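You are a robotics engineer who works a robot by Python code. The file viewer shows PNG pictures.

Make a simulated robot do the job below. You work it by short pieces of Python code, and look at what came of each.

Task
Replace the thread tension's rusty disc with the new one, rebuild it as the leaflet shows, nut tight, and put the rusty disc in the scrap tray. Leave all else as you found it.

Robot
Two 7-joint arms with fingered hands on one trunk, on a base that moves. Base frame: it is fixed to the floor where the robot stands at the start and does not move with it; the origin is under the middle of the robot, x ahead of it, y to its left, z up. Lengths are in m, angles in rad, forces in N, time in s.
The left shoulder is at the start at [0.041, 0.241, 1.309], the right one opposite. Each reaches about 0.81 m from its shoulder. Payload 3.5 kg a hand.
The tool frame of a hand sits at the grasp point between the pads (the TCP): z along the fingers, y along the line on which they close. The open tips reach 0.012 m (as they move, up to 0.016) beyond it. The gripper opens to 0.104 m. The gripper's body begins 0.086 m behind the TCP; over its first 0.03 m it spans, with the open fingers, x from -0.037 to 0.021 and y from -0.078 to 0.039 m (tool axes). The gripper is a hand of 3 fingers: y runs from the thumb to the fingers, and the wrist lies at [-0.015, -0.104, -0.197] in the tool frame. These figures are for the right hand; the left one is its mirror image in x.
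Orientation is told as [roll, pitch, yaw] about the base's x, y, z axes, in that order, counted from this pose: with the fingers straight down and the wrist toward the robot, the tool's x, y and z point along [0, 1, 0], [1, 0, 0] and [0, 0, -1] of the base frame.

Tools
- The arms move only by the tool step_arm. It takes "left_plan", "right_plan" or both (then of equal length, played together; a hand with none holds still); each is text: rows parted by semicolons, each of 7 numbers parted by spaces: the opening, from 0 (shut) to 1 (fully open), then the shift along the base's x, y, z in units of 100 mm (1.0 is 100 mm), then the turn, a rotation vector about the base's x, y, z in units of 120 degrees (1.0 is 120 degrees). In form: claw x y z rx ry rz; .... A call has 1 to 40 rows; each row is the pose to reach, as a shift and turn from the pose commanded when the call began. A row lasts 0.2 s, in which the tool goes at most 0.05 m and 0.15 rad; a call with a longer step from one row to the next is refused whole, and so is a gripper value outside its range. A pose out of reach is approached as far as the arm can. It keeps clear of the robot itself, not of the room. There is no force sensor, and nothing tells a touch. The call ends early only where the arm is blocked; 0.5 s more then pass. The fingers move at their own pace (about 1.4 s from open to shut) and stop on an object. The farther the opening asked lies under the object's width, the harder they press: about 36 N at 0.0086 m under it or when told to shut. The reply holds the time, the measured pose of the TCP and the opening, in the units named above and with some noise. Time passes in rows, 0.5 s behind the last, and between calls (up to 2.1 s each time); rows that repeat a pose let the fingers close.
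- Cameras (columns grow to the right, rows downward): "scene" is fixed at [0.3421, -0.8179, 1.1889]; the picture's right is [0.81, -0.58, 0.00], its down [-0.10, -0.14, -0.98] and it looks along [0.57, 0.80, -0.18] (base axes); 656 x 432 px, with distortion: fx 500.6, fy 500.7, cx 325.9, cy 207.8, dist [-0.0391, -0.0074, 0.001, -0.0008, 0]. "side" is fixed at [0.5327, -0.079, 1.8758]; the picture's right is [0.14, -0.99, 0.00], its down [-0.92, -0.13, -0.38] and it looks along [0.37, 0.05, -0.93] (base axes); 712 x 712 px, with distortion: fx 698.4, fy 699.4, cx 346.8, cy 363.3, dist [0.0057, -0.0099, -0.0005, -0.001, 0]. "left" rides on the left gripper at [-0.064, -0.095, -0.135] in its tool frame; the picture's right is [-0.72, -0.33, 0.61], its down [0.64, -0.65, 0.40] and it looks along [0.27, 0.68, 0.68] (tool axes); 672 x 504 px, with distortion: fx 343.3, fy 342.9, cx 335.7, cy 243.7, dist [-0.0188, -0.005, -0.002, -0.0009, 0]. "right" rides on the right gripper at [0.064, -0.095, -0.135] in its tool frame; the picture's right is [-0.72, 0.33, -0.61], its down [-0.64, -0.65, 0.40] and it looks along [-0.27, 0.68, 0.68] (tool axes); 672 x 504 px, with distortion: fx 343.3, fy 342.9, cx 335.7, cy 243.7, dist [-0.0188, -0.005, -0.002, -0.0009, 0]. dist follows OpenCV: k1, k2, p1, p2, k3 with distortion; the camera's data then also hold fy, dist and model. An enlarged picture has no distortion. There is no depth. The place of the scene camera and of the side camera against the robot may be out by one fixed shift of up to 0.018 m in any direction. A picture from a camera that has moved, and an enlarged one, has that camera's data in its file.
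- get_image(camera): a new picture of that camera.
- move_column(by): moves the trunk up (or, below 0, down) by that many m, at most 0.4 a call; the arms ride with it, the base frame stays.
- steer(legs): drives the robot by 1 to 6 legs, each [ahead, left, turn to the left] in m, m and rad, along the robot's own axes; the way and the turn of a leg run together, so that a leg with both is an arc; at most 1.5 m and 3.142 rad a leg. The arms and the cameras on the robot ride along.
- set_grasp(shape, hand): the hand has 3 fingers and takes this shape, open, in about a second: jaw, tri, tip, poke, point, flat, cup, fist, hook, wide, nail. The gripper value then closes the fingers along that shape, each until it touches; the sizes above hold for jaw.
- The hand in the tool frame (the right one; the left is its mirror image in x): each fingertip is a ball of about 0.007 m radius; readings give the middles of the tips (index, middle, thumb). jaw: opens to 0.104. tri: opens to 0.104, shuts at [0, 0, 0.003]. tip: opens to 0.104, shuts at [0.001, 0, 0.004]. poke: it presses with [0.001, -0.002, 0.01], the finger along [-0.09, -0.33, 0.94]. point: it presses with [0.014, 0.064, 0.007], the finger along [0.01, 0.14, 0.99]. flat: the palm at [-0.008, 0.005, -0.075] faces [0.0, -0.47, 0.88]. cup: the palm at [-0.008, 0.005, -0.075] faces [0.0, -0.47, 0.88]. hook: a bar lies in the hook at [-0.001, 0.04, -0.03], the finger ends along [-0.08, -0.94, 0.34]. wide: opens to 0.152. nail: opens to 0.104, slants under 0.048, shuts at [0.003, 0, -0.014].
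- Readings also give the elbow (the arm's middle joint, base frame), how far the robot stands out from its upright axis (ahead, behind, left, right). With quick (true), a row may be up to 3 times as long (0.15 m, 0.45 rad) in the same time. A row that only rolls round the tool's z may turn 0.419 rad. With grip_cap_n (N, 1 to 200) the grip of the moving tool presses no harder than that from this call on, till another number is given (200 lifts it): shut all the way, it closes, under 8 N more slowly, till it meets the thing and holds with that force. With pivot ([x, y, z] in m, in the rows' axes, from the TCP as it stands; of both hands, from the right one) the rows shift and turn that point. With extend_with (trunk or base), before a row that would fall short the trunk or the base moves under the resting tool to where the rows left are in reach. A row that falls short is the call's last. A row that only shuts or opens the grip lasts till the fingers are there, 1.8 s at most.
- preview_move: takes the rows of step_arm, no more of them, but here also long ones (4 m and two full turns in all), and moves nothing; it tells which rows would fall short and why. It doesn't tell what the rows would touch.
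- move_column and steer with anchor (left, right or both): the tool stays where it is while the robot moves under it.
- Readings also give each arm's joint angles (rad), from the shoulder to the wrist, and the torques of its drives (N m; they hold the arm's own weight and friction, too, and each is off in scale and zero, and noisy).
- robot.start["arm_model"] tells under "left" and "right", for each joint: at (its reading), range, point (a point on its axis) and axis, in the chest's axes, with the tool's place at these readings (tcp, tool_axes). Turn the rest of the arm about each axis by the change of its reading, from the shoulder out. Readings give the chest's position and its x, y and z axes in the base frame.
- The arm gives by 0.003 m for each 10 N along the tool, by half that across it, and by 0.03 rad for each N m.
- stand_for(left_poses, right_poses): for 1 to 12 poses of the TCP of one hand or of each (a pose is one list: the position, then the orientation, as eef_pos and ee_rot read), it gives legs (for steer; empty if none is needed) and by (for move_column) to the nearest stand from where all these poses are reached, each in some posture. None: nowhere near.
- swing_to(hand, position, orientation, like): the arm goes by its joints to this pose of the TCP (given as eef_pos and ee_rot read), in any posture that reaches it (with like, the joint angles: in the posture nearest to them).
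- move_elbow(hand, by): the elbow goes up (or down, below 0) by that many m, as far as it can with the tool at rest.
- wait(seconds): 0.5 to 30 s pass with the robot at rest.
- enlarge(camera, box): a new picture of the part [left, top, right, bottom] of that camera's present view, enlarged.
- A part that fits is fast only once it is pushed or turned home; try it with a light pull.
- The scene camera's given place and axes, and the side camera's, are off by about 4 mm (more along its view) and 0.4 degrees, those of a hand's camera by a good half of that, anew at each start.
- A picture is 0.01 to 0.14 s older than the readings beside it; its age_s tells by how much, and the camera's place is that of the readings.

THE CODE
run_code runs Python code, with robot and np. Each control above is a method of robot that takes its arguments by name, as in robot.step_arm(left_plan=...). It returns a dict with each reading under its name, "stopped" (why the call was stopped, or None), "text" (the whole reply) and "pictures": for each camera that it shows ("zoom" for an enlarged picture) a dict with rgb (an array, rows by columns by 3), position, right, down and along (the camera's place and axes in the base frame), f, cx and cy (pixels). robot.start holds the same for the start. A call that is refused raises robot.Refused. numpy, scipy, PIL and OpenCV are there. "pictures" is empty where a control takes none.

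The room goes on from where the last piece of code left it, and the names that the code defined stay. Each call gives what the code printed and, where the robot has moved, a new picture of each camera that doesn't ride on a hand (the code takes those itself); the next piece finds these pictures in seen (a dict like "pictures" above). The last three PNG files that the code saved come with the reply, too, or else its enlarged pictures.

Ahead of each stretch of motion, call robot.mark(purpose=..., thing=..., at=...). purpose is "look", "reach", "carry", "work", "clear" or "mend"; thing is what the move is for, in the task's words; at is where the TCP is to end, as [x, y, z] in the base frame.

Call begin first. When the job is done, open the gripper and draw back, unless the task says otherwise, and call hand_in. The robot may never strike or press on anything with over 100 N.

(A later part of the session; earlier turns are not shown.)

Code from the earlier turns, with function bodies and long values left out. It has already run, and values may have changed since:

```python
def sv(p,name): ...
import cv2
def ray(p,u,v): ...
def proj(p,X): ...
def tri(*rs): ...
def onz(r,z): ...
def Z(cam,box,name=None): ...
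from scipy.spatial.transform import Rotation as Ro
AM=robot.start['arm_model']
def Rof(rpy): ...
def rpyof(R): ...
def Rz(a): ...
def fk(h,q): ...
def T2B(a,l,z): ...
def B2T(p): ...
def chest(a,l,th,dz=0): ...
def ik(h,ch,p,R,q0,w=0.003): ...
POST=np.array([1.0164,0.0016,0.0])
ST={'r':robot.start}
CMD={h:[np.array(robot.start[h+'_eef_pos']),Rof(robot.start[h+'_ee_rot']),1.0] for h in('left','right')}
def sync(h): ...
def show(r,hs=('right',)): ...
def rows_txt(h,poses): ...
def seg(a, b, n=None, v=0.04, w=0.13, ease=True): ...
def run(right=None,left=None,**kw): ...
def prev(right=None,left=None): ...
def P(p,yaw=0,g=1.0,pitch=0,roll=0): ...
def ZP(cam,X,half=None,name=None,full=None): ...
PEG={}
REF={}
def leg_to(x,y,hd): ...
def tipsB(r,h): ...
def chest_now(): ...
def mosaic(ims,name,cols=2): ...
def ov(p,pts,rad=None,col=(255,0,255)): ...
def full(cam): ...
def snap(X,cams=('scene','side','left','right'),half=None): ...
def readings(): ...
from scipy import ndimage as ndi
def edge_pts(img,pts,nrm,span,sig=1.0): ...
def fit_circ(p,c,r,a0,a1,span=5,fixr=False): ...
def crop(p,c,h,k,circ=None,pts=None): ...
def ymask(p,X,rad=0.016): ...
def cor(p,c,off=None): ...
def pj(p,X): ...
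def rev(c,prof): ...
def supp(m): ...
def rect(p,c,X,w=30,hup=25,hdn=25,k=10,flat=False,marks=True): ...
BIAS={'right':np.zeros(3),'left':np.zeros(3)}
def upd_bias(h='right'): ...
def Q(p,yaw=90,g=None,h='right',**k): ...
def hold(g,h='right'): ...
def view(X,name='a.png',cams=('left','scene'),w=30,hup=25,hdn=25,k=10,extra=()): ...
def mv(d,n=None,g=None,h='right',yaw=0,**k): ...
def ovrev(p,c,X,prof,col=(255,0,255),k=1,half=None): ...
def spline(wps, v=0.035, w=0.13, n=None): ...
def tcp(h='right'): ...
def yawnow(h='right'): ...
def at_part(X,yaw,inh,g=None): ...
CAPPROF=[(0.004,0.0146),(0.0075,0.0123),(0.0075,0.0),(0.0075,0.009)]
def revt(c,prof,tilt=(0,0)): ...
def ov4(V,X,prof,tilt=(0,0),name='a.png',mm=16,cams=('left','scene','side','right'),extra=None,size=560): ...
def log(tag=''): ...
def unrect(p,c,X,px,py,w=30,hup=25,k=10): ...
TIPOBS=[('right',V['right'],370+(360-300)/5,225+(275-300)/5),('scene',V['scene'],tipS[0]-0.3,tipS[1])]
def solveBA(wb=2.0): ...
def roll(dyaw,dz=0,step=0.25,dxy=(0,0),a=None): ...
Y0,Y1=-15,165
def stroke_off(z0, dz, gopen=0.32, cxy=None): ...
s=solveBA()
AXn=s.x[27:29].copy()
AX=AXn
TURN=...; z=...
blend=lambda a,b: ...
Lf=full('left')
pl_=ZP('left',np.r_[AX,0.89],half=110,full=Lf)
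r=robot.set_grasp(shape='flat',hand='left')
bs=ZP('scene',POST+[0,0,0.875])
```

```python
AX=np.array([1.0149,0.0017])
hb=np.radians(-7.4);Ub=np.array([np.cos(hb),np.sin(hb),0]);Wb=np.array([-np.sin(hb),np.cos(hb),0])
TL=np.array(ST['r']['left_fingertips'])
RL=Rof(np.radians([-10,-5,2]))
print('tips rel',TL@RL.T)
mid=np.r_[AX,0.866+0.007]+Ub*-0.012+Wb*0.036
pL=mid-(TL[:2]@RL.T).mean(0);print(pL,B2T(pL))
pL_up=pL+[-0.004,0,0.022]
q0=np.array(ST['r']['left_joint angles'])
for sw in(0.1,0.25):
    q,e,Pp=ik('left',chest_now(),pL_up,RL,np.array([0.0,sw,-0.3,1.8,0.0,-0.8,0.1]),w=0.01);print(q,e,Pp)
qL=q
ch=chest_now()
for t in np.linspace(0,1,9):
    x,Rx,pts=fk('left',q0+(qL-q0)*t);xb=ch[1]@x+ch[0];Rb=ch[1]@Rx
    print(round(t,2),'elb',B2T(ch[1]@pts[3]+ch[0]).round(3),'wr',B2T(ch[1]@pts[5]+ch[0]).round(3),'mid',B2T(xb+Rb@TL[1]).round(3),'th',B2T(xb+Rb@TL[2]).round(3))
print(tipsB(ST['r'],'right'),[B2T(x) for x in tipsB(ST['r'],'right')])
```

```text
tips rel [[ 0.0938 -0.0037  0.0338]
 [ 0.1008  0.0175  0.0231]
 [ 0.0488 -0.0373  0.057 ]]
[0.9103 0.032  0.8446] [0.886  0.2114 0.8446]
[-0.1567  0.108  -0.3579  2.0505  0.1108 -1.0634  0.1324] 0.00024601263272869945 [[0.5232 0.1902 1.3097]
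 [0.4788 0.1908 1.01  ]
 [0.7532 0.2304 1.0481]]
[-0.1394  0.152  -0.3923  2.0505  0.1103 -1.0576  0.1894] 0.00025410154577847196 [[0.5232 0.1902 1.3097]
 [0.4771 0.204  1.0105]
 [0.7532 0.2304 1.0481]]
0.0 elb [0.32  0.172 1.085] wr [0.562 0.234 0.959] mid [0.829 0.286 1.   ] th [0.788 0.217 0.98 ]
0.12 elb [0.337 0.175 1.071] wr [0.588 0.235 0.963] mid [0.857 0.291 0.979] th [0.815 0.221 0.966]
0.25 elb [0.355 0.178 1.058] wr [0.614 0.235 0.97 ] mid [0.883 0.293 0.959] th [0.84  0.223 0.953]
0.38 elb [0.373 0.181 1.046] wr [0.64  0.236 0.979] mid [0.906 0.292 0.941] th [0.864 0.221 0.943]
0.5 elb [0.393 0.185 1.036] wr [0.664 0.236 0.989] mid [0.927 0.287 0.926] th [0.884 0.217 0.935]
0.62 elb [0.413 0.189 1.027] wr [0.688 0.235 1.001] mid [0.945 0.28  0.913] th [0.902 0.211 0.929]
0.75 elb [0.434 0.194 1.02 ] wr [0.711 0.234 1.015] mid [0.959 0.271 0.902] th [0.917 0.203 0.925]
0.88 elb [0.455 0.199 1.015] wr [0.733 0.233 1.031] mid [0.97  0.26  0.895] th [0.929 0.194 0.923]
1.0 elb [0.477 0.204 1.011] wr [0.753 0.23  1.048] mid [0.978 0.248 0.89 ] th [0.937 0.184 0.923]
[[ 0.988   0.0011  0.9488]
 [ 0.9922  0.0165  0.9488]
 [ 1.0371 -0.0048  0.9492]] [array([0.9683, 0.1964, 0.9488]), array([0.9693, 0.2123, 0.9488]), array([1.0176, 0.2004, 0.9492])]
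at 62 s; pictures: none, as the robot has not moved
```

```python
RL=Rof(np.radians([13,-4,-2]))
print('tips rel',TL@RL.T)
pL=mid-(TL[:2]@RL.T).mean(0);pL_up=pL+[-0.003,0,0.02]
qL,e,Pp=ik('left',chest_now(),pL_up,RL,np.array([0.0,0.25,-0.4,1.9,0.1,-0.9,0.1]),w=0.01);print(qL,e,Pp)
ok=True
for t in np.linspace(0,1,9):
    x,Rx,pts=fk('left',q0+(qL-q0)*t);xb=ch[1]@x+ch[0];Rb=ch[1]@Rx
    print(round(t,2),'elb',B2T(ch[1]@pts[3]+ch[0]).round(3),'wr',B2T(ch[1]@pts[5]+ch[0]).round(3),'ind',B2T(xb+Rb@TL[0]).round(3),'mid',B2T(xb+Rb@TL[1]).round(3),'th',B2T(xb+Rb@TL[2]).round(3))
    ok&=B2T(ch[1]@pts[3]+ch[0])[1]<0.27 and (xb+TL@Rb.T)[:,2].min()>0.883
print(ok)
if ok:
    robot.mark(purpose='reach',thing='base of the thread tension (steady it)',at=list(pL))
    r=robot.swing_to(hand='left',position=list(pL_up),orientation=list(rpyof(RL)),like=list(qL));ST['r']=r;CMD['left']=[pL_up.copy(),RL.copy(),1.0];show(r,('left',))
    print([B2T(x) for x in tipsB(r,'left')])
    sv(full('left'),'a.png');Vb=view([*AX,0.92],hup=45,hdn=62,name='b.png',k=7,w=60,extra=('right','side'))
```

```text
tips rel [[ 0.0939 -0.0197  0.0274]
 [ 0.1017  0.0038  0.0257]
 [ 0.0479 -0.0581  0.0368]]
[-0.116   0.091  -0.549   2.0354 -0.3497 -1.1681  0.1509] 0.0005501368608305699 [[0.5232 0.1902 1.3097]
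 [0.4922 0.1869 1.0083]
 [0.7682 0.1775 1.0542]]
0.0 elb [0.32  0.172 1.085] wr [0.562 0.234 0.959] ind [0.824 0.262 1.   ] mid [0.829 0.286 1.   ] th [0.788 0.217 0.98 ]
0.12 elb [0.339 0.172 1.07 ] wr [0.591 0.228 0.963] ind [0.856 0.253 0.975] mid [0.861 0.278 0.974] th [0.817 0.209 0.96 ]
0.25 elb [0.358 0.173 1.056] wr [0.619 0.222 0.969] ind [0.884 0.245 0.952] mid [0.89  0.269 0.951] th [0.844 0.201 0.942]
0.38 elb [0.378 0.174 1.044] wr [0.647 0.216 0.978] ind [0.909 0.237 0.933] mid [0.915 0.261 0.932] th [0.868 0.194 0.927]
0.5 elb [0.4   0.176 1.033] wr [0.674 0.21  0.989] ind [0.93  0.231 0.918] mid [0.936 0.255 0.915] th [0.888 0.187 0.916]
0.62 elb [0.422 0.178 1.024] wr [0.7   0.202 1.002] ind [0.947 0.226 0.906] mid [0.952 0.251 0.903] th [0.906 0.182 0.907]
0.75 elb [0.445 0.181 1.017] wr [0.725 0.195 1.018] ind [0.961 0.224 0.898] mid [0.965 0.248 0.895] th [0.92  0.179 0.902]
0.88 elb [0.468 0.184 1.012] wr [0.747 0.186 1.035] ind [0.97  0.223 0.894] mid [0.974 0.248 0.891] th [0.93  0.178 0.901]
1.0 elb [0.492 0.187 1.008] wr [0.768 0.177 1.054] ind [0.976 0.225 0.894] mid [0.979 0.249 0.892] th [0.938 0.178 0.903]
True
t 64.2 stopped None
left pos [0.9073, 0.047, 0.8673] cmd [0.9069 0.0469 0.8665] rot [0.232, -0.072, -0.039] w 0.0959 
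  tips [[-0.0113, 0.0962, -0.0239], [0.0097, 0.1065, -0.0201], [-0.0394, 0.0573, -0.0472]] 
  q [-0.112, 0.099, -0.56, 2.042, -0.354, -1.176, 0.159] tq [3.39, -2.8, -0.85, 4.32, -0.22, 0.76, 0.09] elbowT [0.49  0.19  1.007]
[array([0.976 , 0.2242, 0.8948]), array([0.9827, 0.2469, 0.8967]), array([0.9417, 0.1855, 0.9082])]
at 64 s; pictures: scene, side, a.png, b.png
```

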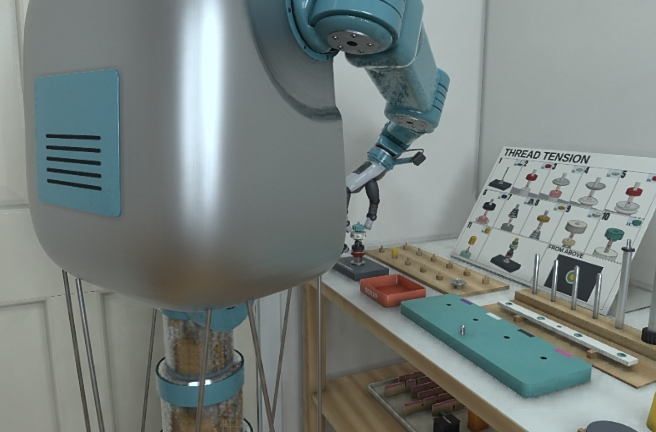

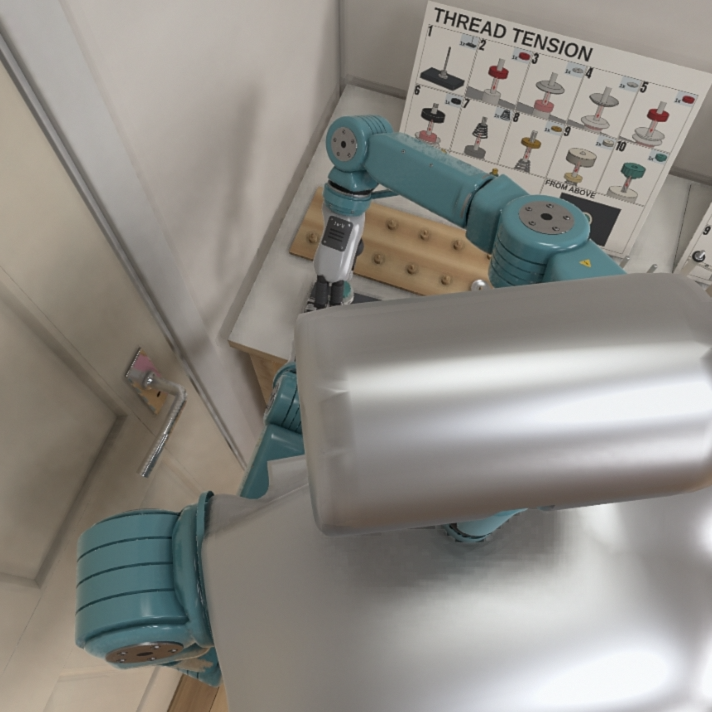

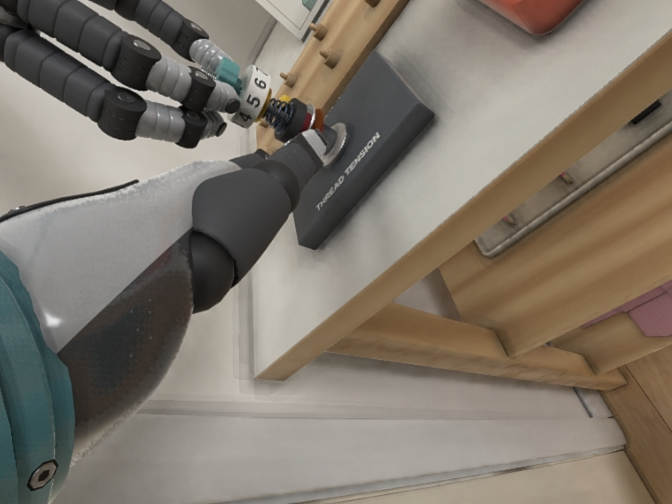

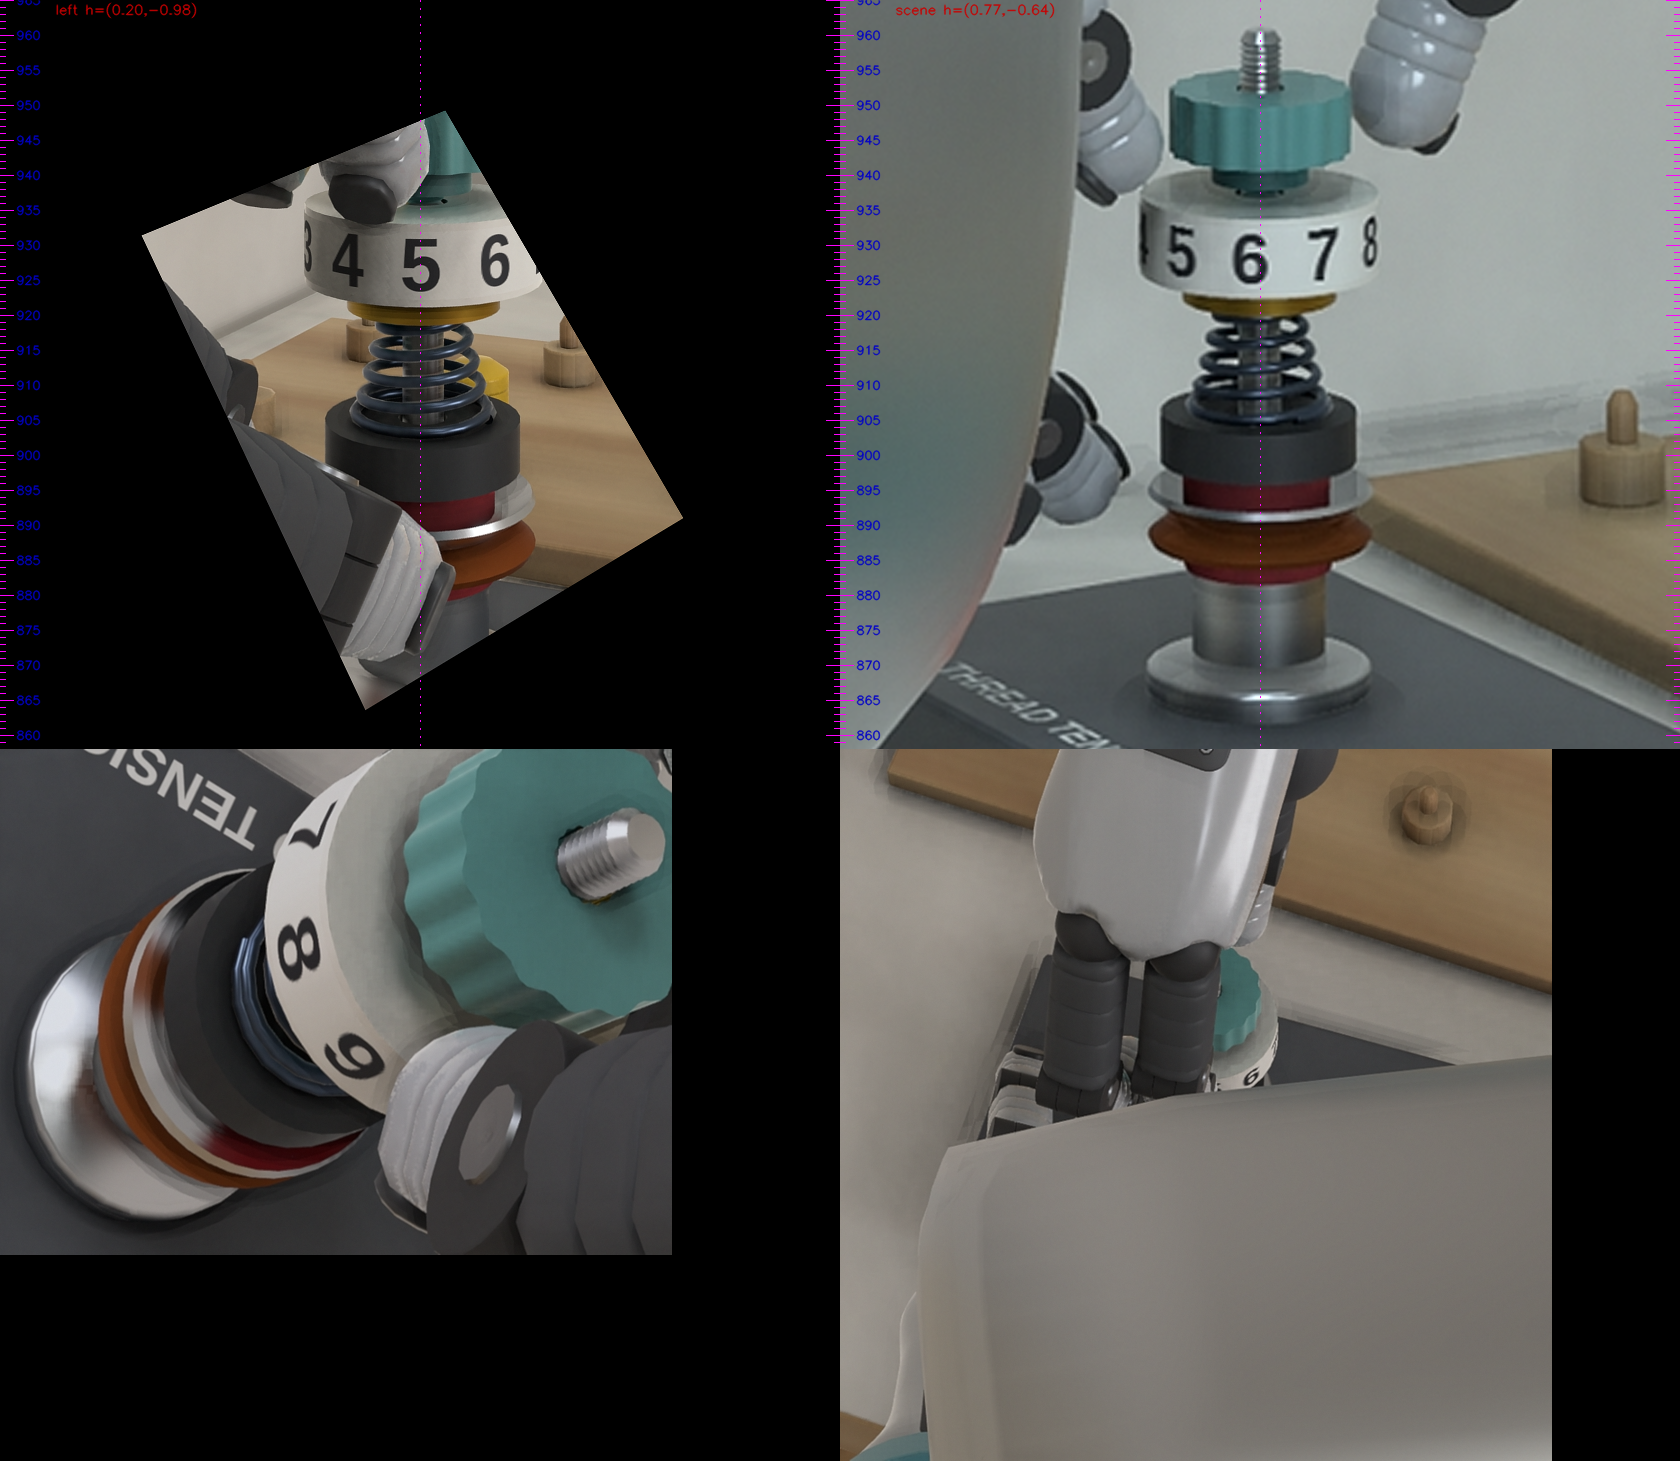

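```python
def jac(h,r,pt=None):
    m=AM[h];q=r[h+'_joint angles'];C=np.array(r['chest axes']).T;c=np.array(r['chest position'])
    R=np.eye(3);t=np.zeros(3);J=[];x=np.array(r[h+'_eef_pos']) if pt is None else pt
    for i in range(7):
        p=np.array(m['point'][i]);a=np.array(m['axis'][i]);a=a/np.linalg.norm(a)
        pw=C@(R@p+t)+c;aw=C@R@a;J.append(np.r_[np.cross(aw,x-pw),aw])
        Ri=Ro.from_rotvec(a*(q[i]-m['at'][i])).as_matrix();t=R@(p-Ri@p)+t;R=R@Ri
    return np.array(J).T
def force(h,r0,r1,pt=None):
    J=jac(h,r1,pt)[:3];w=1/np.array([.5,.5,.35,.35,.12,.12,.08])
    d=np.array(r1[h+'_joint torques'])-np.array(r0[h+'_joint torques'])
    return -np.linalg.lstsq(J.T*w[:,None],d*w,rcond=None)[0]
rL0=ST['r']
robot.mark(purpose='work',thing='base of the thread tension (hold it down)',at=list(pL))
r=run(left=mv([0.001,0,-0.029],n=4,h='left'));show(r,('left',))
print('F on hand',force('left',rL0,r,tipsB(r,'left')[:2].mean(0)),[B2T(x) for x in tipsB(r,'left')])
Vb=view([*AX,0.945],hup=25,hdn=25,name='b.png',k=10,w=30)
sv(full('right'),'a.png');sv(ZP('scene',POST+[0,0,0.875]),'c.png')
```

```text
t 65.4 stopped None
left pos [0.9101, 0.0461, 0.8407] cmd [0.9079 0.0469 0.8375] rot [0.227, -0.094, -0.038] w 0.0 
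  tips [[-0.0107, 0.098, -0.026], [0.0101, 0.1072, -0.0215], [-0.0394, 0.0573, -0.0472]] 
  q [-0.061, 0.201, -0.653, 1.958, -0.367, -1.107, 0.333] tq [2.65, -0.07, -0.02, 2.39, 0.12, 0.08, -0.06] elbowT [0.492 0.223 1.01 ]
F on hand [-2.3114 -1.0036  4.9975] [array([0.9798, 0.2243, 0.8727]), array([0.9854, 0.2468, 0.8739]), array([0.9438, 0.1853, 0.883 ])]
at 65 s; pictures: scene, side, b.png, a.png, c.png
```

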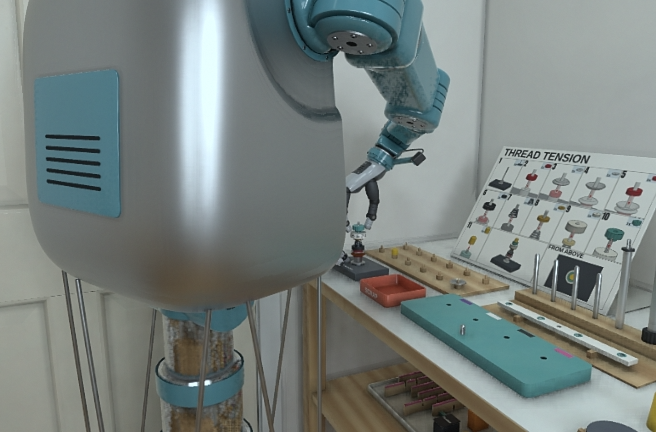

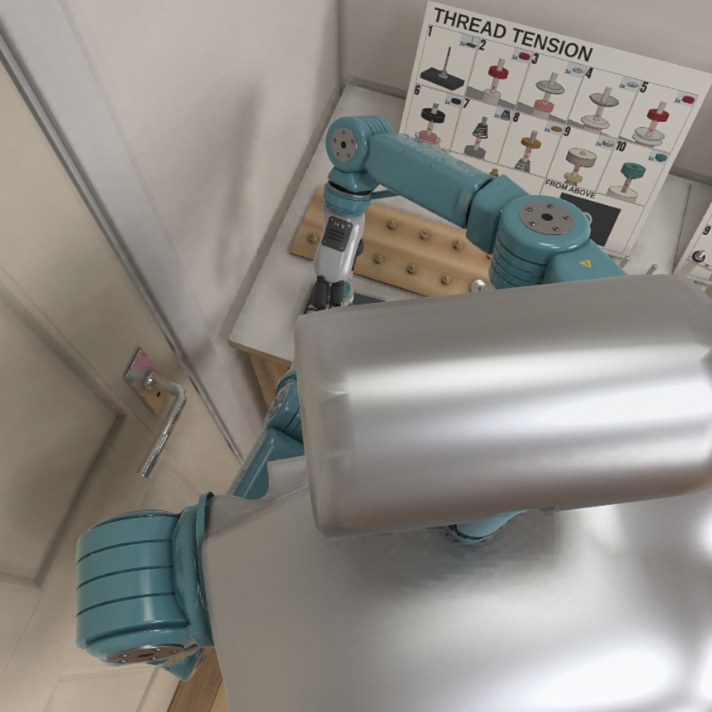

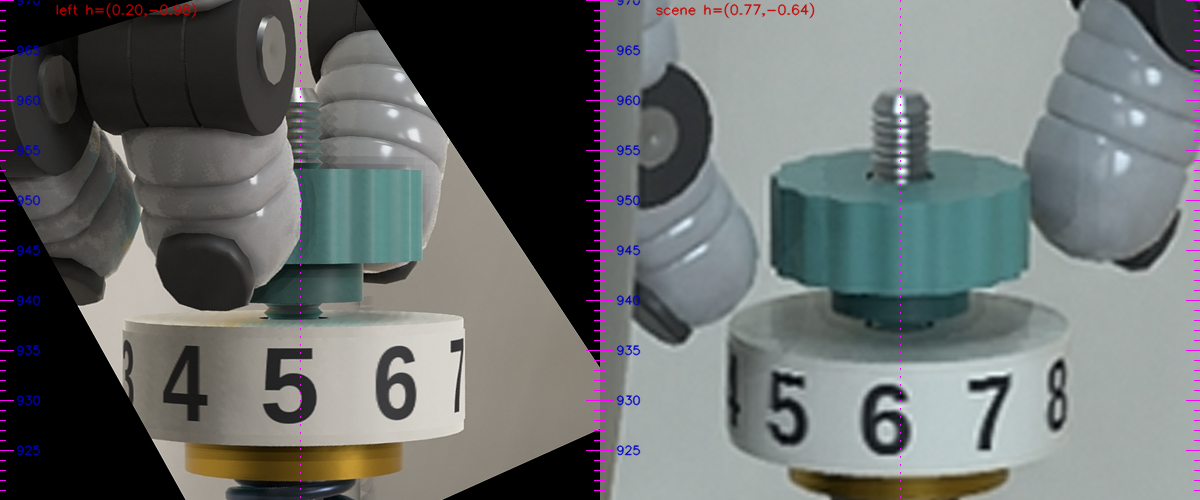

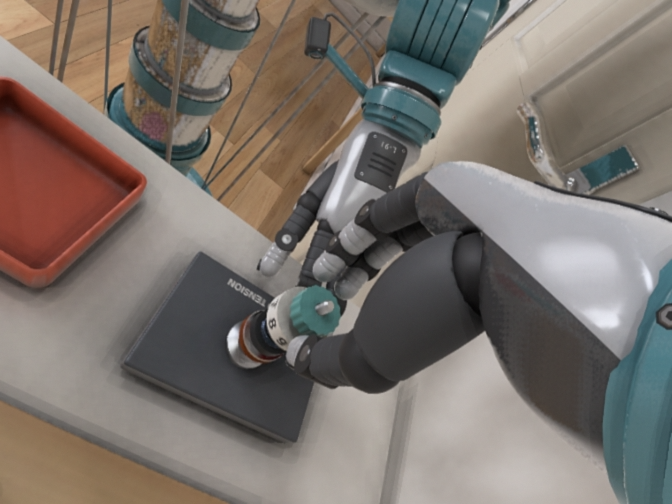

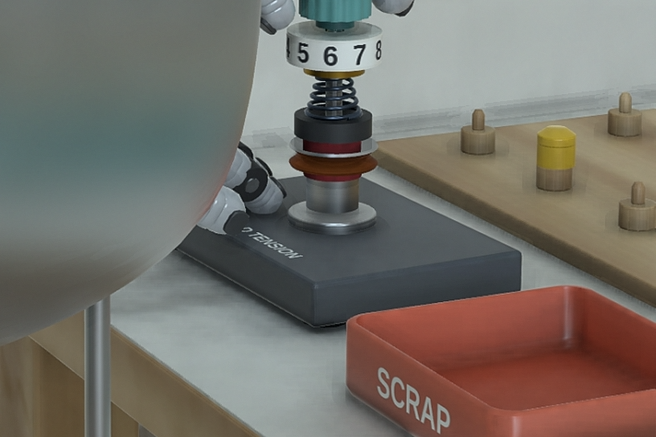

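```python
a=CMD['left'];b=[a[0]+[0,0,-0.007],Ro.from_rotvec([0,0.035,0]).as_matrix()@a[1],1.0]
r=run(left=seg(a,b,n=2));show(r,('left',))
print('F on hand',force('left',rL0,r,tipsB(r,'left')[:2].mean(0)),[B2T(x) for x in tipsB(r,'left')])
Vb=view([*AX,0.945],hup=25,hdn=25,name='a.png',k=10,w=30)
```

```text
t 66.4 stopped None
left pos [0.9113, 0.0471, 0.8391] cmd [0.9079 0.0469 0.8305] rot [0.219, -0.094, -0.038] w 0.0 
  tips [[-0.0109, 0.0989, -0.0288], [0.0108, 0.1075, -0.0218], [-0.0394, 0.0573, -0.0472]] 
  q [-0.023, 0.244, -0.698, 1.946, -0.346, -1.114, 0.398] tq [0.39, 1.25, -0.15, -0.84, 0.9, -1.26, -0.17] elbowT [0.495 0.237 1.007]
F on hand [-3.3691 -1.5276 12.3141] [array([0.9815, 0.225 , 0.874 ]), array([0.9865, 0.2489, 0.8727]), array([0.9446, 0.1868, 0.8818])]
at 66 s; pictures: scene, side, a.png
```

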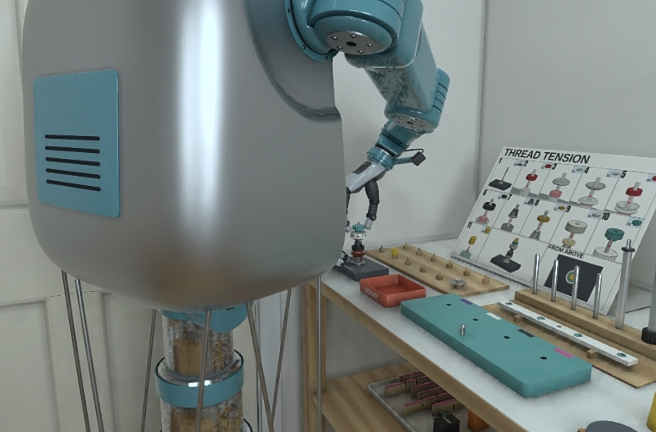

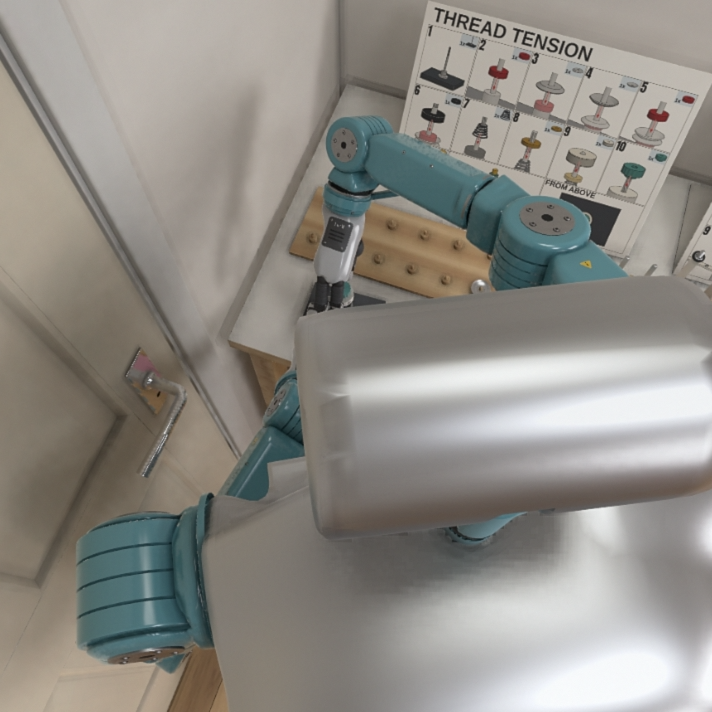

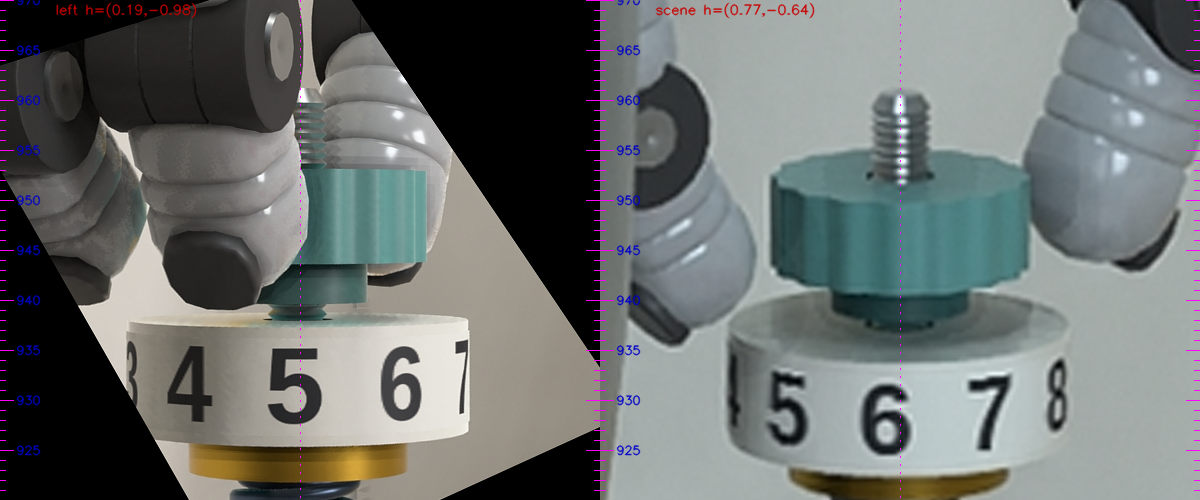

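```python
def srect(X=None,w=30,hup=45,hdn=62,k=8):
    X=np.r_[AX,0.93] if X is None else X
    p=ZP('scene',X+[0,0,(hup-hdn)/2000]);return rect(p,'scene',X,w,hup,hdn,k,marks=False)
AX0=AX.copy();BASE_T=srect(np.r_[AX0,0.93])
def measure():
    im=srect(np.r_[AX0,0.93]);k=8
    t=BASE_T[(45+25)*k:(45+55)*k,12*k:48*k];sr=im[(45+20)*k:(45+60)*k,4*k:56*k]
    m=cv2.matchTemplate(sr,t,cv2.TM_CCOEFF_NORMED);_,sc,_,loc=cv2.minMaxLoc(m)
    dh=loc[0]/k-8;dz=5-loc[1]/k
    f=im.astype(float);teal=(f[...,1]-f[...,0]>18)&(f[...,2]-f[...,0]>15)&(f[...,1]>1.25*f[...,0])
    teal=ndi.binary_opening(teal,iterations=2)
    c0=int((30+dh+4.5)*k);c1=int((30+dh+8)*k);rows=np.nonzero(teal[:,c0:c1].mean(1)>0.5)[0]
    top=930+45-rows.min()/k if len(rows) else None
    return dict(dh=dh,dz=dz,score=round(sc,2),nut_top=None if top is None else round(top-2.0,2))
print(measure())
BIAS['right']=np.array([0.0008,0.0014,0.0008])
robot.mark(purpose='work',thing='nut (unscrew)',at=[*AX,0.955])
z=0.9548
def stroke_off(z0,dz,gopen=0.32,cxy=None):
    a=CMD['right'];y=yawnow();rows=[]
    if a[2]!=gopen: rows=[[a[0].copy(),a[1].copy(),gopen]];a=rows[-1]
    c=np.r_[(AX+BIAS['right'][:2]) if cxy is None else cxy,z0]
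    rows+=roll(Y0-y,dz=z0-a[0][2],dxy=c[:2]-a[0][:2],step=0.36,a=a)
    rows+=[[rows[-1][0].copy(),rows[-1][1].copy(),0.0]]
    rows+=roll(Y1-Y0,dz=dz,step=0.28,a=rows[-1])
    return rows
rfree=ST['r']
for i in range(4):
    r=run(right=stroke_off(z,0.0002),grip_cap_n=12);z+=0.00045;TURN+=180;log('stroke');m=measure();print('   ',TURN,m,force('right',rfree,r).round(1))
    if abs(m['dh'])>1.5: break
Vb=view([*AX,0.945],hup=25,hdn=25,name='a.png',k=10,w=30)
```

```text
{'dh': 0.0, 'dz': 0.0, 'score': 1.0, 'nut_top': np.float64(952.38)}
stroke t=72.8 pos [1.0148, 0.0004, 0.954] yaw 165.1 meas-cmd [-0.9 -2.7 -1. ] rot [ 2. -3.  2.] w 19.3 tips [[9.8, 15.4, 3.6], [-8.9, 13.9, 2.5], [1.0, -17.5, 1.5]] tq [16.57, -2.98, 4.0, 1.67, 1.0, 1.17, -0.29]
    892.0 {'dh': 0.0, 'dz': 0.0, 'score': 0.99, 'nut_top': np.float64(952.88)} [-2.  -6.2  0.5]
stroke t=80.4 pos [1.0146, 0.0005, 0.9545] yaw 165.0 meas-cmd [-1.1 -2.6 -0.9] rot [ 0. -2.  0.] w 17.4 tips [[10.5, 14.7, 5.1], [-8.9, 16.2, 3.1], [1.9, -17.1, 3.3]] tq [16.5, -1.8, 3.2, 1.12, 0.33, 1.29, -0.22]
    1072.0 {'dh': 0.0, 'dz': 0.0, 'score': 0.99, 'nut_top': np.float64(953.38)} [-3.9 -5.   2.3]
stroke t=87.8 pos [1.0145, -0.0003, 0.9542] yaw 165.0 meas-cmd [-1.2 -3.4 -1.7] rot [ 5. -1.  0.] w 14.3 tips [[9.2, 12.6, 4.1], [-9.0, 13.5, 4.1], [3.2, -15.2, 2.6]] tq [17.01, -2.94, 3.89, 1.0, 0.76, 2.39, -0.46]
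    1252.0 {'dh': 0.0, 'dz': -0.125, 'score': 0.99, 'nut_top': np.float64(953.88)} [ -5.3 -10.    3.3]
stroke t=95.2 pos [1.0139, 0.0001, 0.9554] yaw 164.7 meas-cmd [-1.8 -3.  -0.9] rot [ 5.  3. -6.] w 17.4 tips [[9.2, 16.1, 3.5], [-9.6, 15.1, 3.4], [0.9, -16.8, 3.1]] tq [16.79, -2.37, 3.69, 1.07, 0.85, 1.24, -0.29]
    1432.0 {'dh': 0.0, 'dz': -0.125, 'score': 0.99, 'nut_top': np.float64(954.25)} [-3.  -5.9  0.7]
at 95 s; pictures: scene, side, a.png
```

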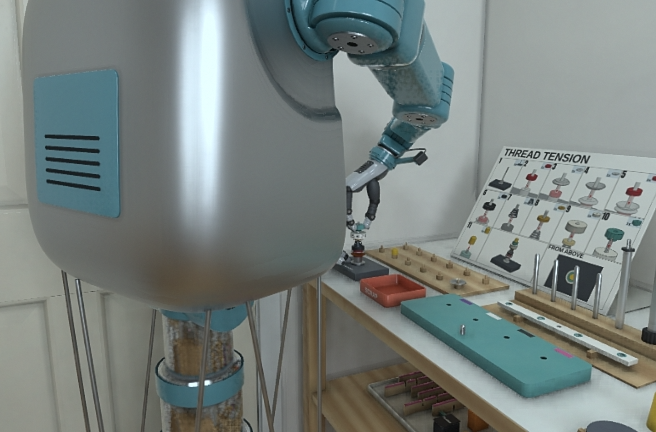

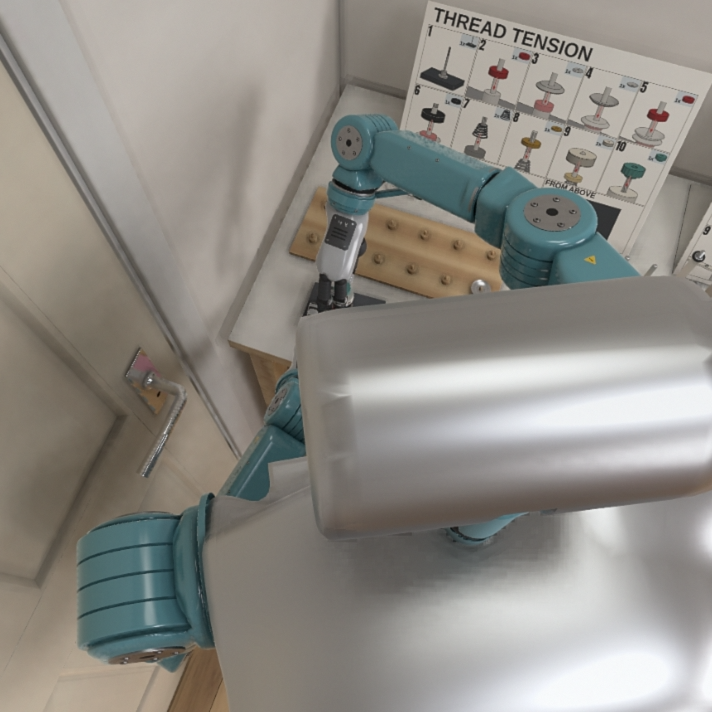

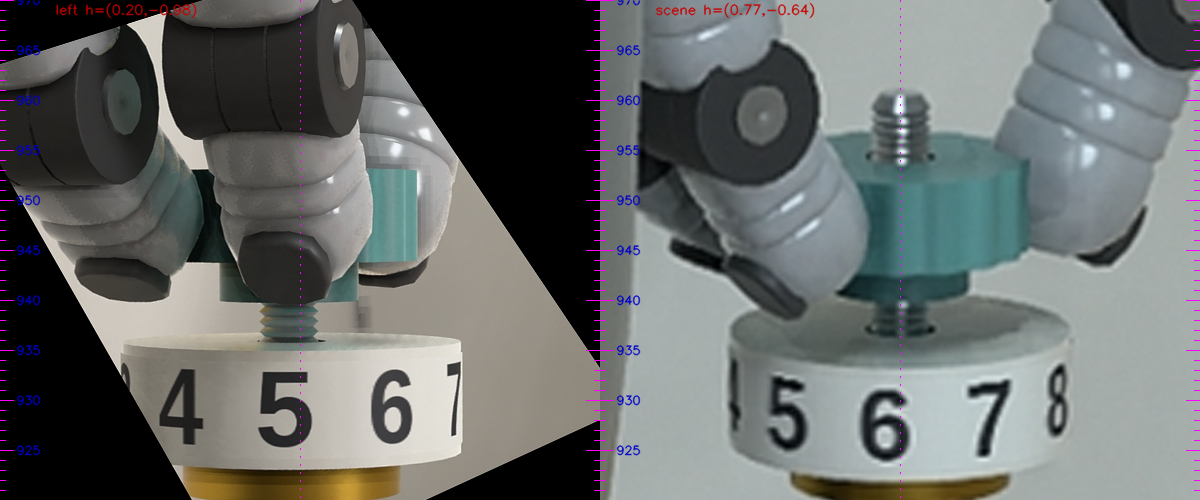

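```python
BIAS['right']=np.array([0.0004,0.0007,0.0008])
last=954.25
def unscrew_until(top_stop,nmax=20):
    global last,TURN
    for i in range(nmax):
        z=(last+0.5+2.2)/1000
        r=run(right=stroke_off(z,0.0002));TURN+=180
        assert not r['stopped']
        m=measure();print(r['clock'],TURN,r['right_eef_pos'],r['right_width'],m,force('right',rfree,r).round(1))
        d=m['nut_top']-last;last=m['nut_top']
        if abs(m['dh'])>1.2 or not(0.15<d<0.9) or last>=top_stop: break
unscrew_until(961,14)
Vb=view([*AX,0.95],hup=25,hdn=25,name='a.png',k=10,w=30)
```

```text
102.7 1612.0 [1.0139, 0.0006, 0.9565] 0.0174 {'dh': 0.0, 'dz': -0.125, 'score': 0.99, 'nut_top': np.float64(954.88)} [-3.4 -5.7 -0.4]
110.7 1792.0 [1.0143, 0.0003, 0.9564] 0.0189 {'dh': 0.0, 'dz': -0.125, 'score': 0.99, 'nut_top': np.float64(955.38)} [-0.3 -3.9  0.4]
118.7 1972.0 [1.0142, 0.0004, 0.9581] 0.017 {'dh': 0.0, 'dz': -0.125, 'score': 0.99, 'nut_top': np.float64(955.25)} [-0.7 -2.   0.3]
at 119 s; pictures: scene, side, a.png
```

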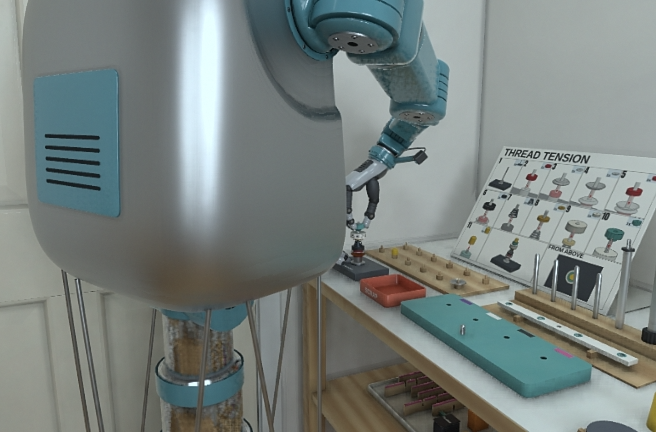

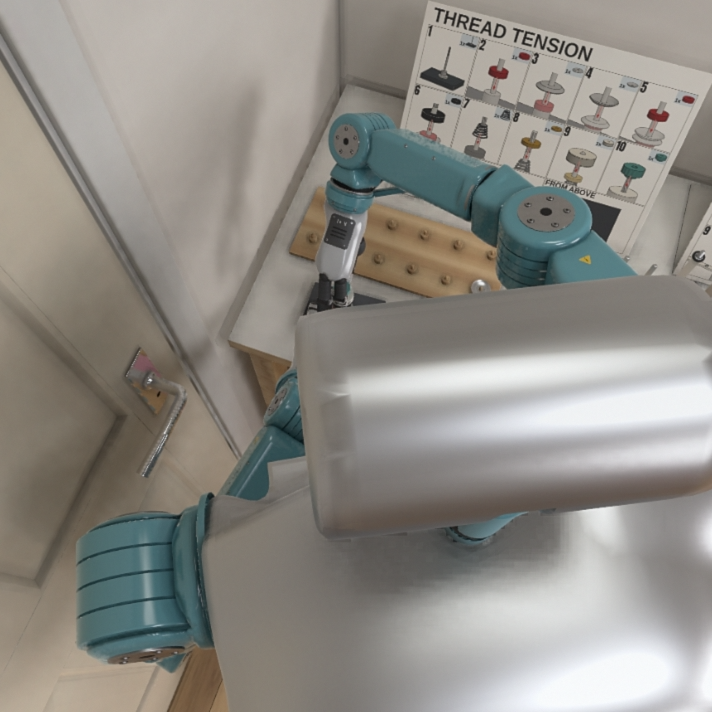

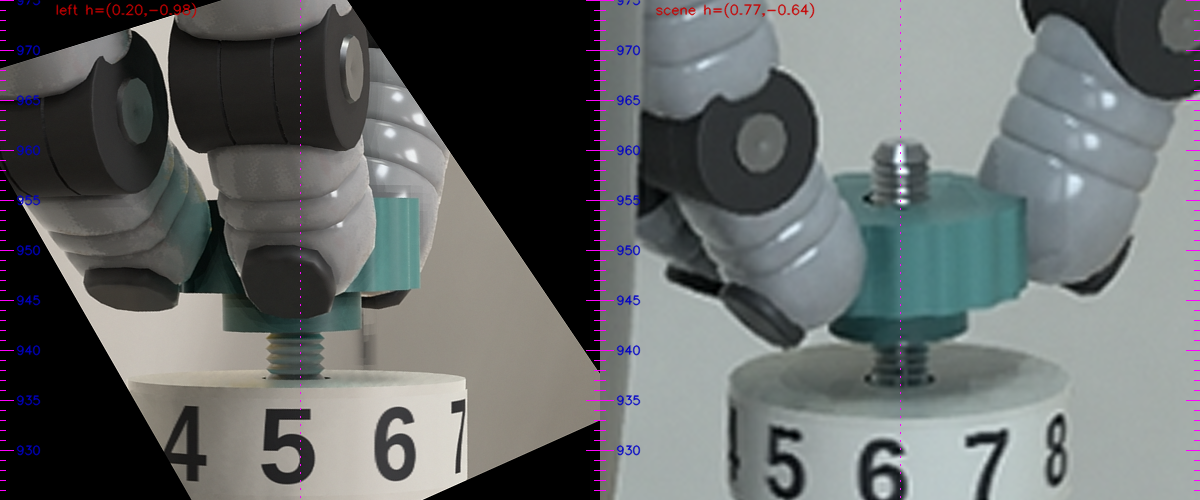

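```python
r0=ST['r']
robot.mark(purpose='work',thing='nut (lift off)',at=[*AX,0.962])
r=run(right=mv([0,0,0.004],n=2));log('pull');print(measure(),force('right',r0,r).round(1))
Vb=view([*AX,0.95],hup=25,hdn=25,name='a.png',k=10,w=30)
```

```text
pull t=119.4 pos [1.015, 0.001, 0.9614] yaw 165.0 meas-cmd [-0.3 -1.4 -0.9] rot [-2.  4.  0.] w 17.0 tips [[8.7, 14.7, 4.2], [-8.3, 15.6, 3.7], [-1.2, -16.8, 2.7]] tq [16.27, -0.61, 3.38, 0.33, 0.54, 0.03, -0.04]
{'dh': 0.0, 'dz': -0.125, 'score': 0.99, 'nut_top': np.float64(958.25)} [-1.2  1.6 -1.7]
at 119 s; pictures: scene, side, a.png
```

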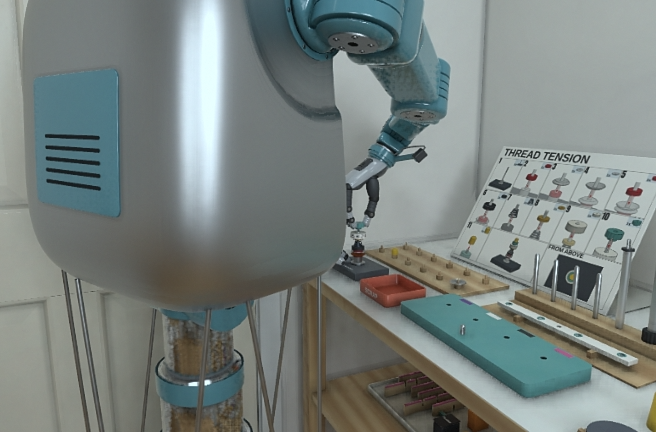

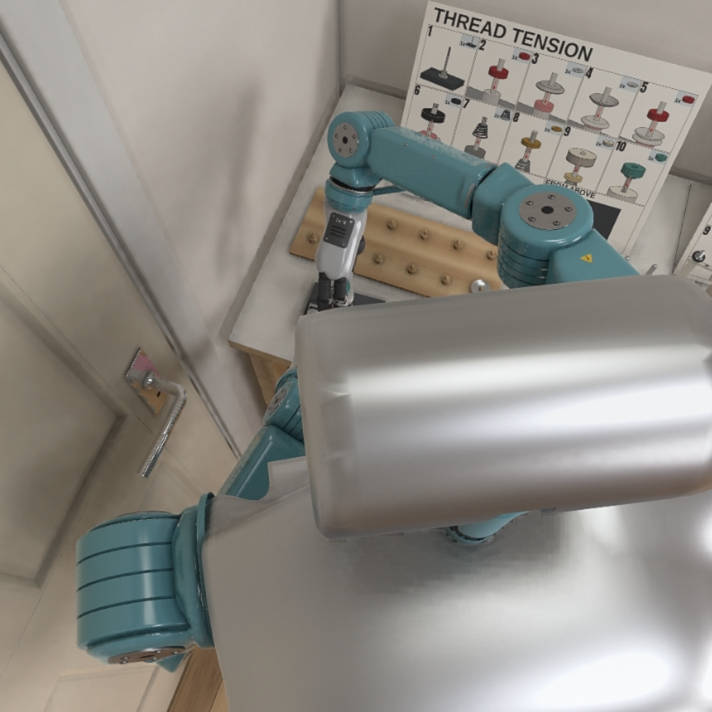

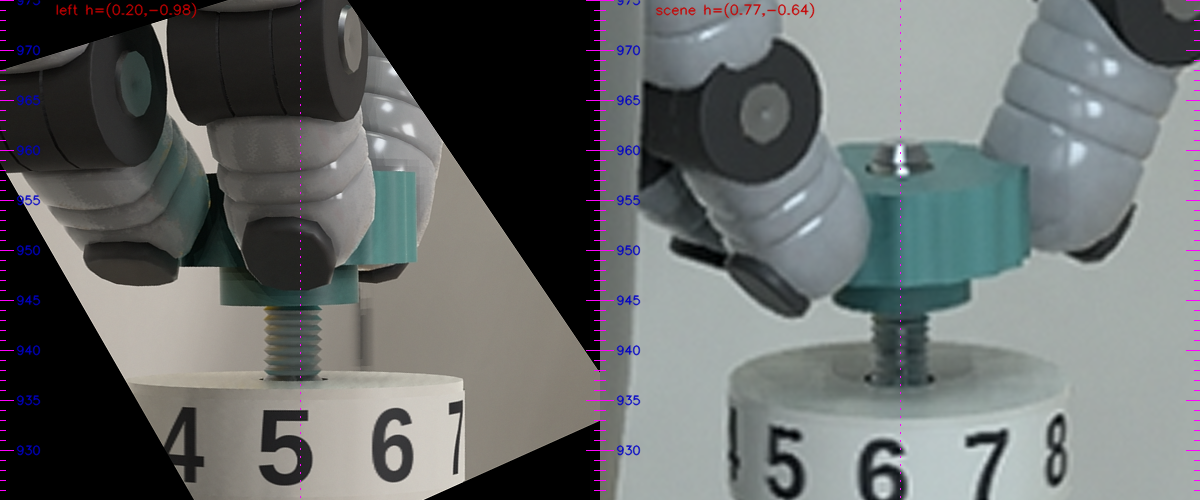

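```python
PROF={'nut':[(0.007,0),(0.007,0.004),(0.0128,0.004),(0.0128,0.0133),(0.0035,0.0133)],
'dial':[(0.017,0),(0.017,0.011),(0.0035,0.011)],'brass':[(0.0108,0),(0.0108,0.004),(0.0035,0.004)],
'spring':[(0.0102,0.0006),(0.0062,0.0152)],'black':[(0.014,0),(0.014,0.0076),(0.0035,0.0076)],
'disc':[(0.0105,0),(0.016,0.0035),(0.0105,0.0072),(0.0035,0.0072)],'cap':CAPPROF,
'dome':[(0.016,0.0),(0.0115,0.0035),(0.0035,0.0035)]}
def look(X,part,zb,name='a.png',cams=('scene','side','left','right'),d=(0,0),mm=22,size=660,tilt=(0,0),peg=True):
    # X: axis xy; zb: part's bottom z. Scene/left upright, side/right as flat plans at the part's top
    prof=PROF[part];H=max(z for _,z in prof);C=np.array([X[0],X[1],zb]);k=size/2/mm
    sn={}
    for c in cams:
        f=full(c) if c in('left','right') else None
        sn[c]=ZP(c,C+[0,0,H/2],full=f,half={'right':66,'left':60}.get(c))
    ims=[]
    for c in cams:
        p=dict(sn[c]);q=cor(p,c);flat=c in('side','right');X0=C+[0,0,H if flat else H/2-0.002]
        im=rect(p,c,X0,mm,mm,mm,k,flat=flat)
        dd=X0-q['position'];dd[2]=0;dd/=np.linalg.norm(dd);h=np.array([dd[1],-dd[0],0]);up=np.array([0,0,1.])
        if flat: h=np.array([0,-1.,0]);up=np.array([1.,0,0])
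        n=np.cross(h,up)
        pts=revt(C+[d[0]/1000,d[1]/1000,0],prof,tilt)[::2];v=pts-q['position'];I=q['position']+v*(((X0-q['position'])@n)/(v@n))[:,None]-X0
        for a_,b_ in zip(I@h*1000,I@up*1000): cv2.circle(im,(int((mm+a_)*k*16),int((mm-b_)*k*16)),18,(0,255,255),-1,cv2.LINE_AA,4)
        ims.append(im)
    mosaic(ims,name,2);sn['r']=ST['r'];return sn
def inhand(X):  # part's bottom centre X (base frame) -> offset from the TCP at yaw 0
    return Rz(-np.radians(yawnow()))@(np.array(X)-tcp())
inh=inhand([*AX,0.9453]);inh[:2]=[0.0012,0];print(inh)
BIAS['right']=np.array([0.0012,0.0015,0.0005])
def carry_to_peg(k,inh,yaw=80,lift=0.02,gap=0.004,clear=None):
    tg=at_part(PEG[k]+[0,0,gap],yaw,inh)
    up=mv([0,0,lift],n=max(2,int(np.ceil(lift/0.012))),ease=False)
    a=up[-1]
    path=up+spline([a,[a[0]+[0,0,0.025],a[1],a[2]],[tg[0]+[0,0,0.075],tg[1],tg[2]],tg])
    return path,tg
path,tg=carry_to_peg('f4',inh);print(len(path))
robot.mark(purpose='carry',thing='nut, to a peg',at=list(tg[0]-[0,0,0.012]))
r=run(right=path);log('hover')
V=look(PEG['f4'],'nut',tcp()[2]+inh[2])
```

```text
[ 0.0012  0.     -0.0161]
17
hover t=123.3 pos [1.1838, -0.1145, 0.8923] yaw 80.0 meas-cmd [ 0.1 -1.6 -1.5] rot [ 2. -5. -0.] w 17.0 tips [[9.2, 14.1, 3.8], [-8.3, 15.6, 3.7], [-0.8, -16.7, 2.7]] tq [15.68, 1.96, 3.83, 1.13, 0.35, 0.56, 0.05]
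at 123 s; pictures: scene, side, a.png
```

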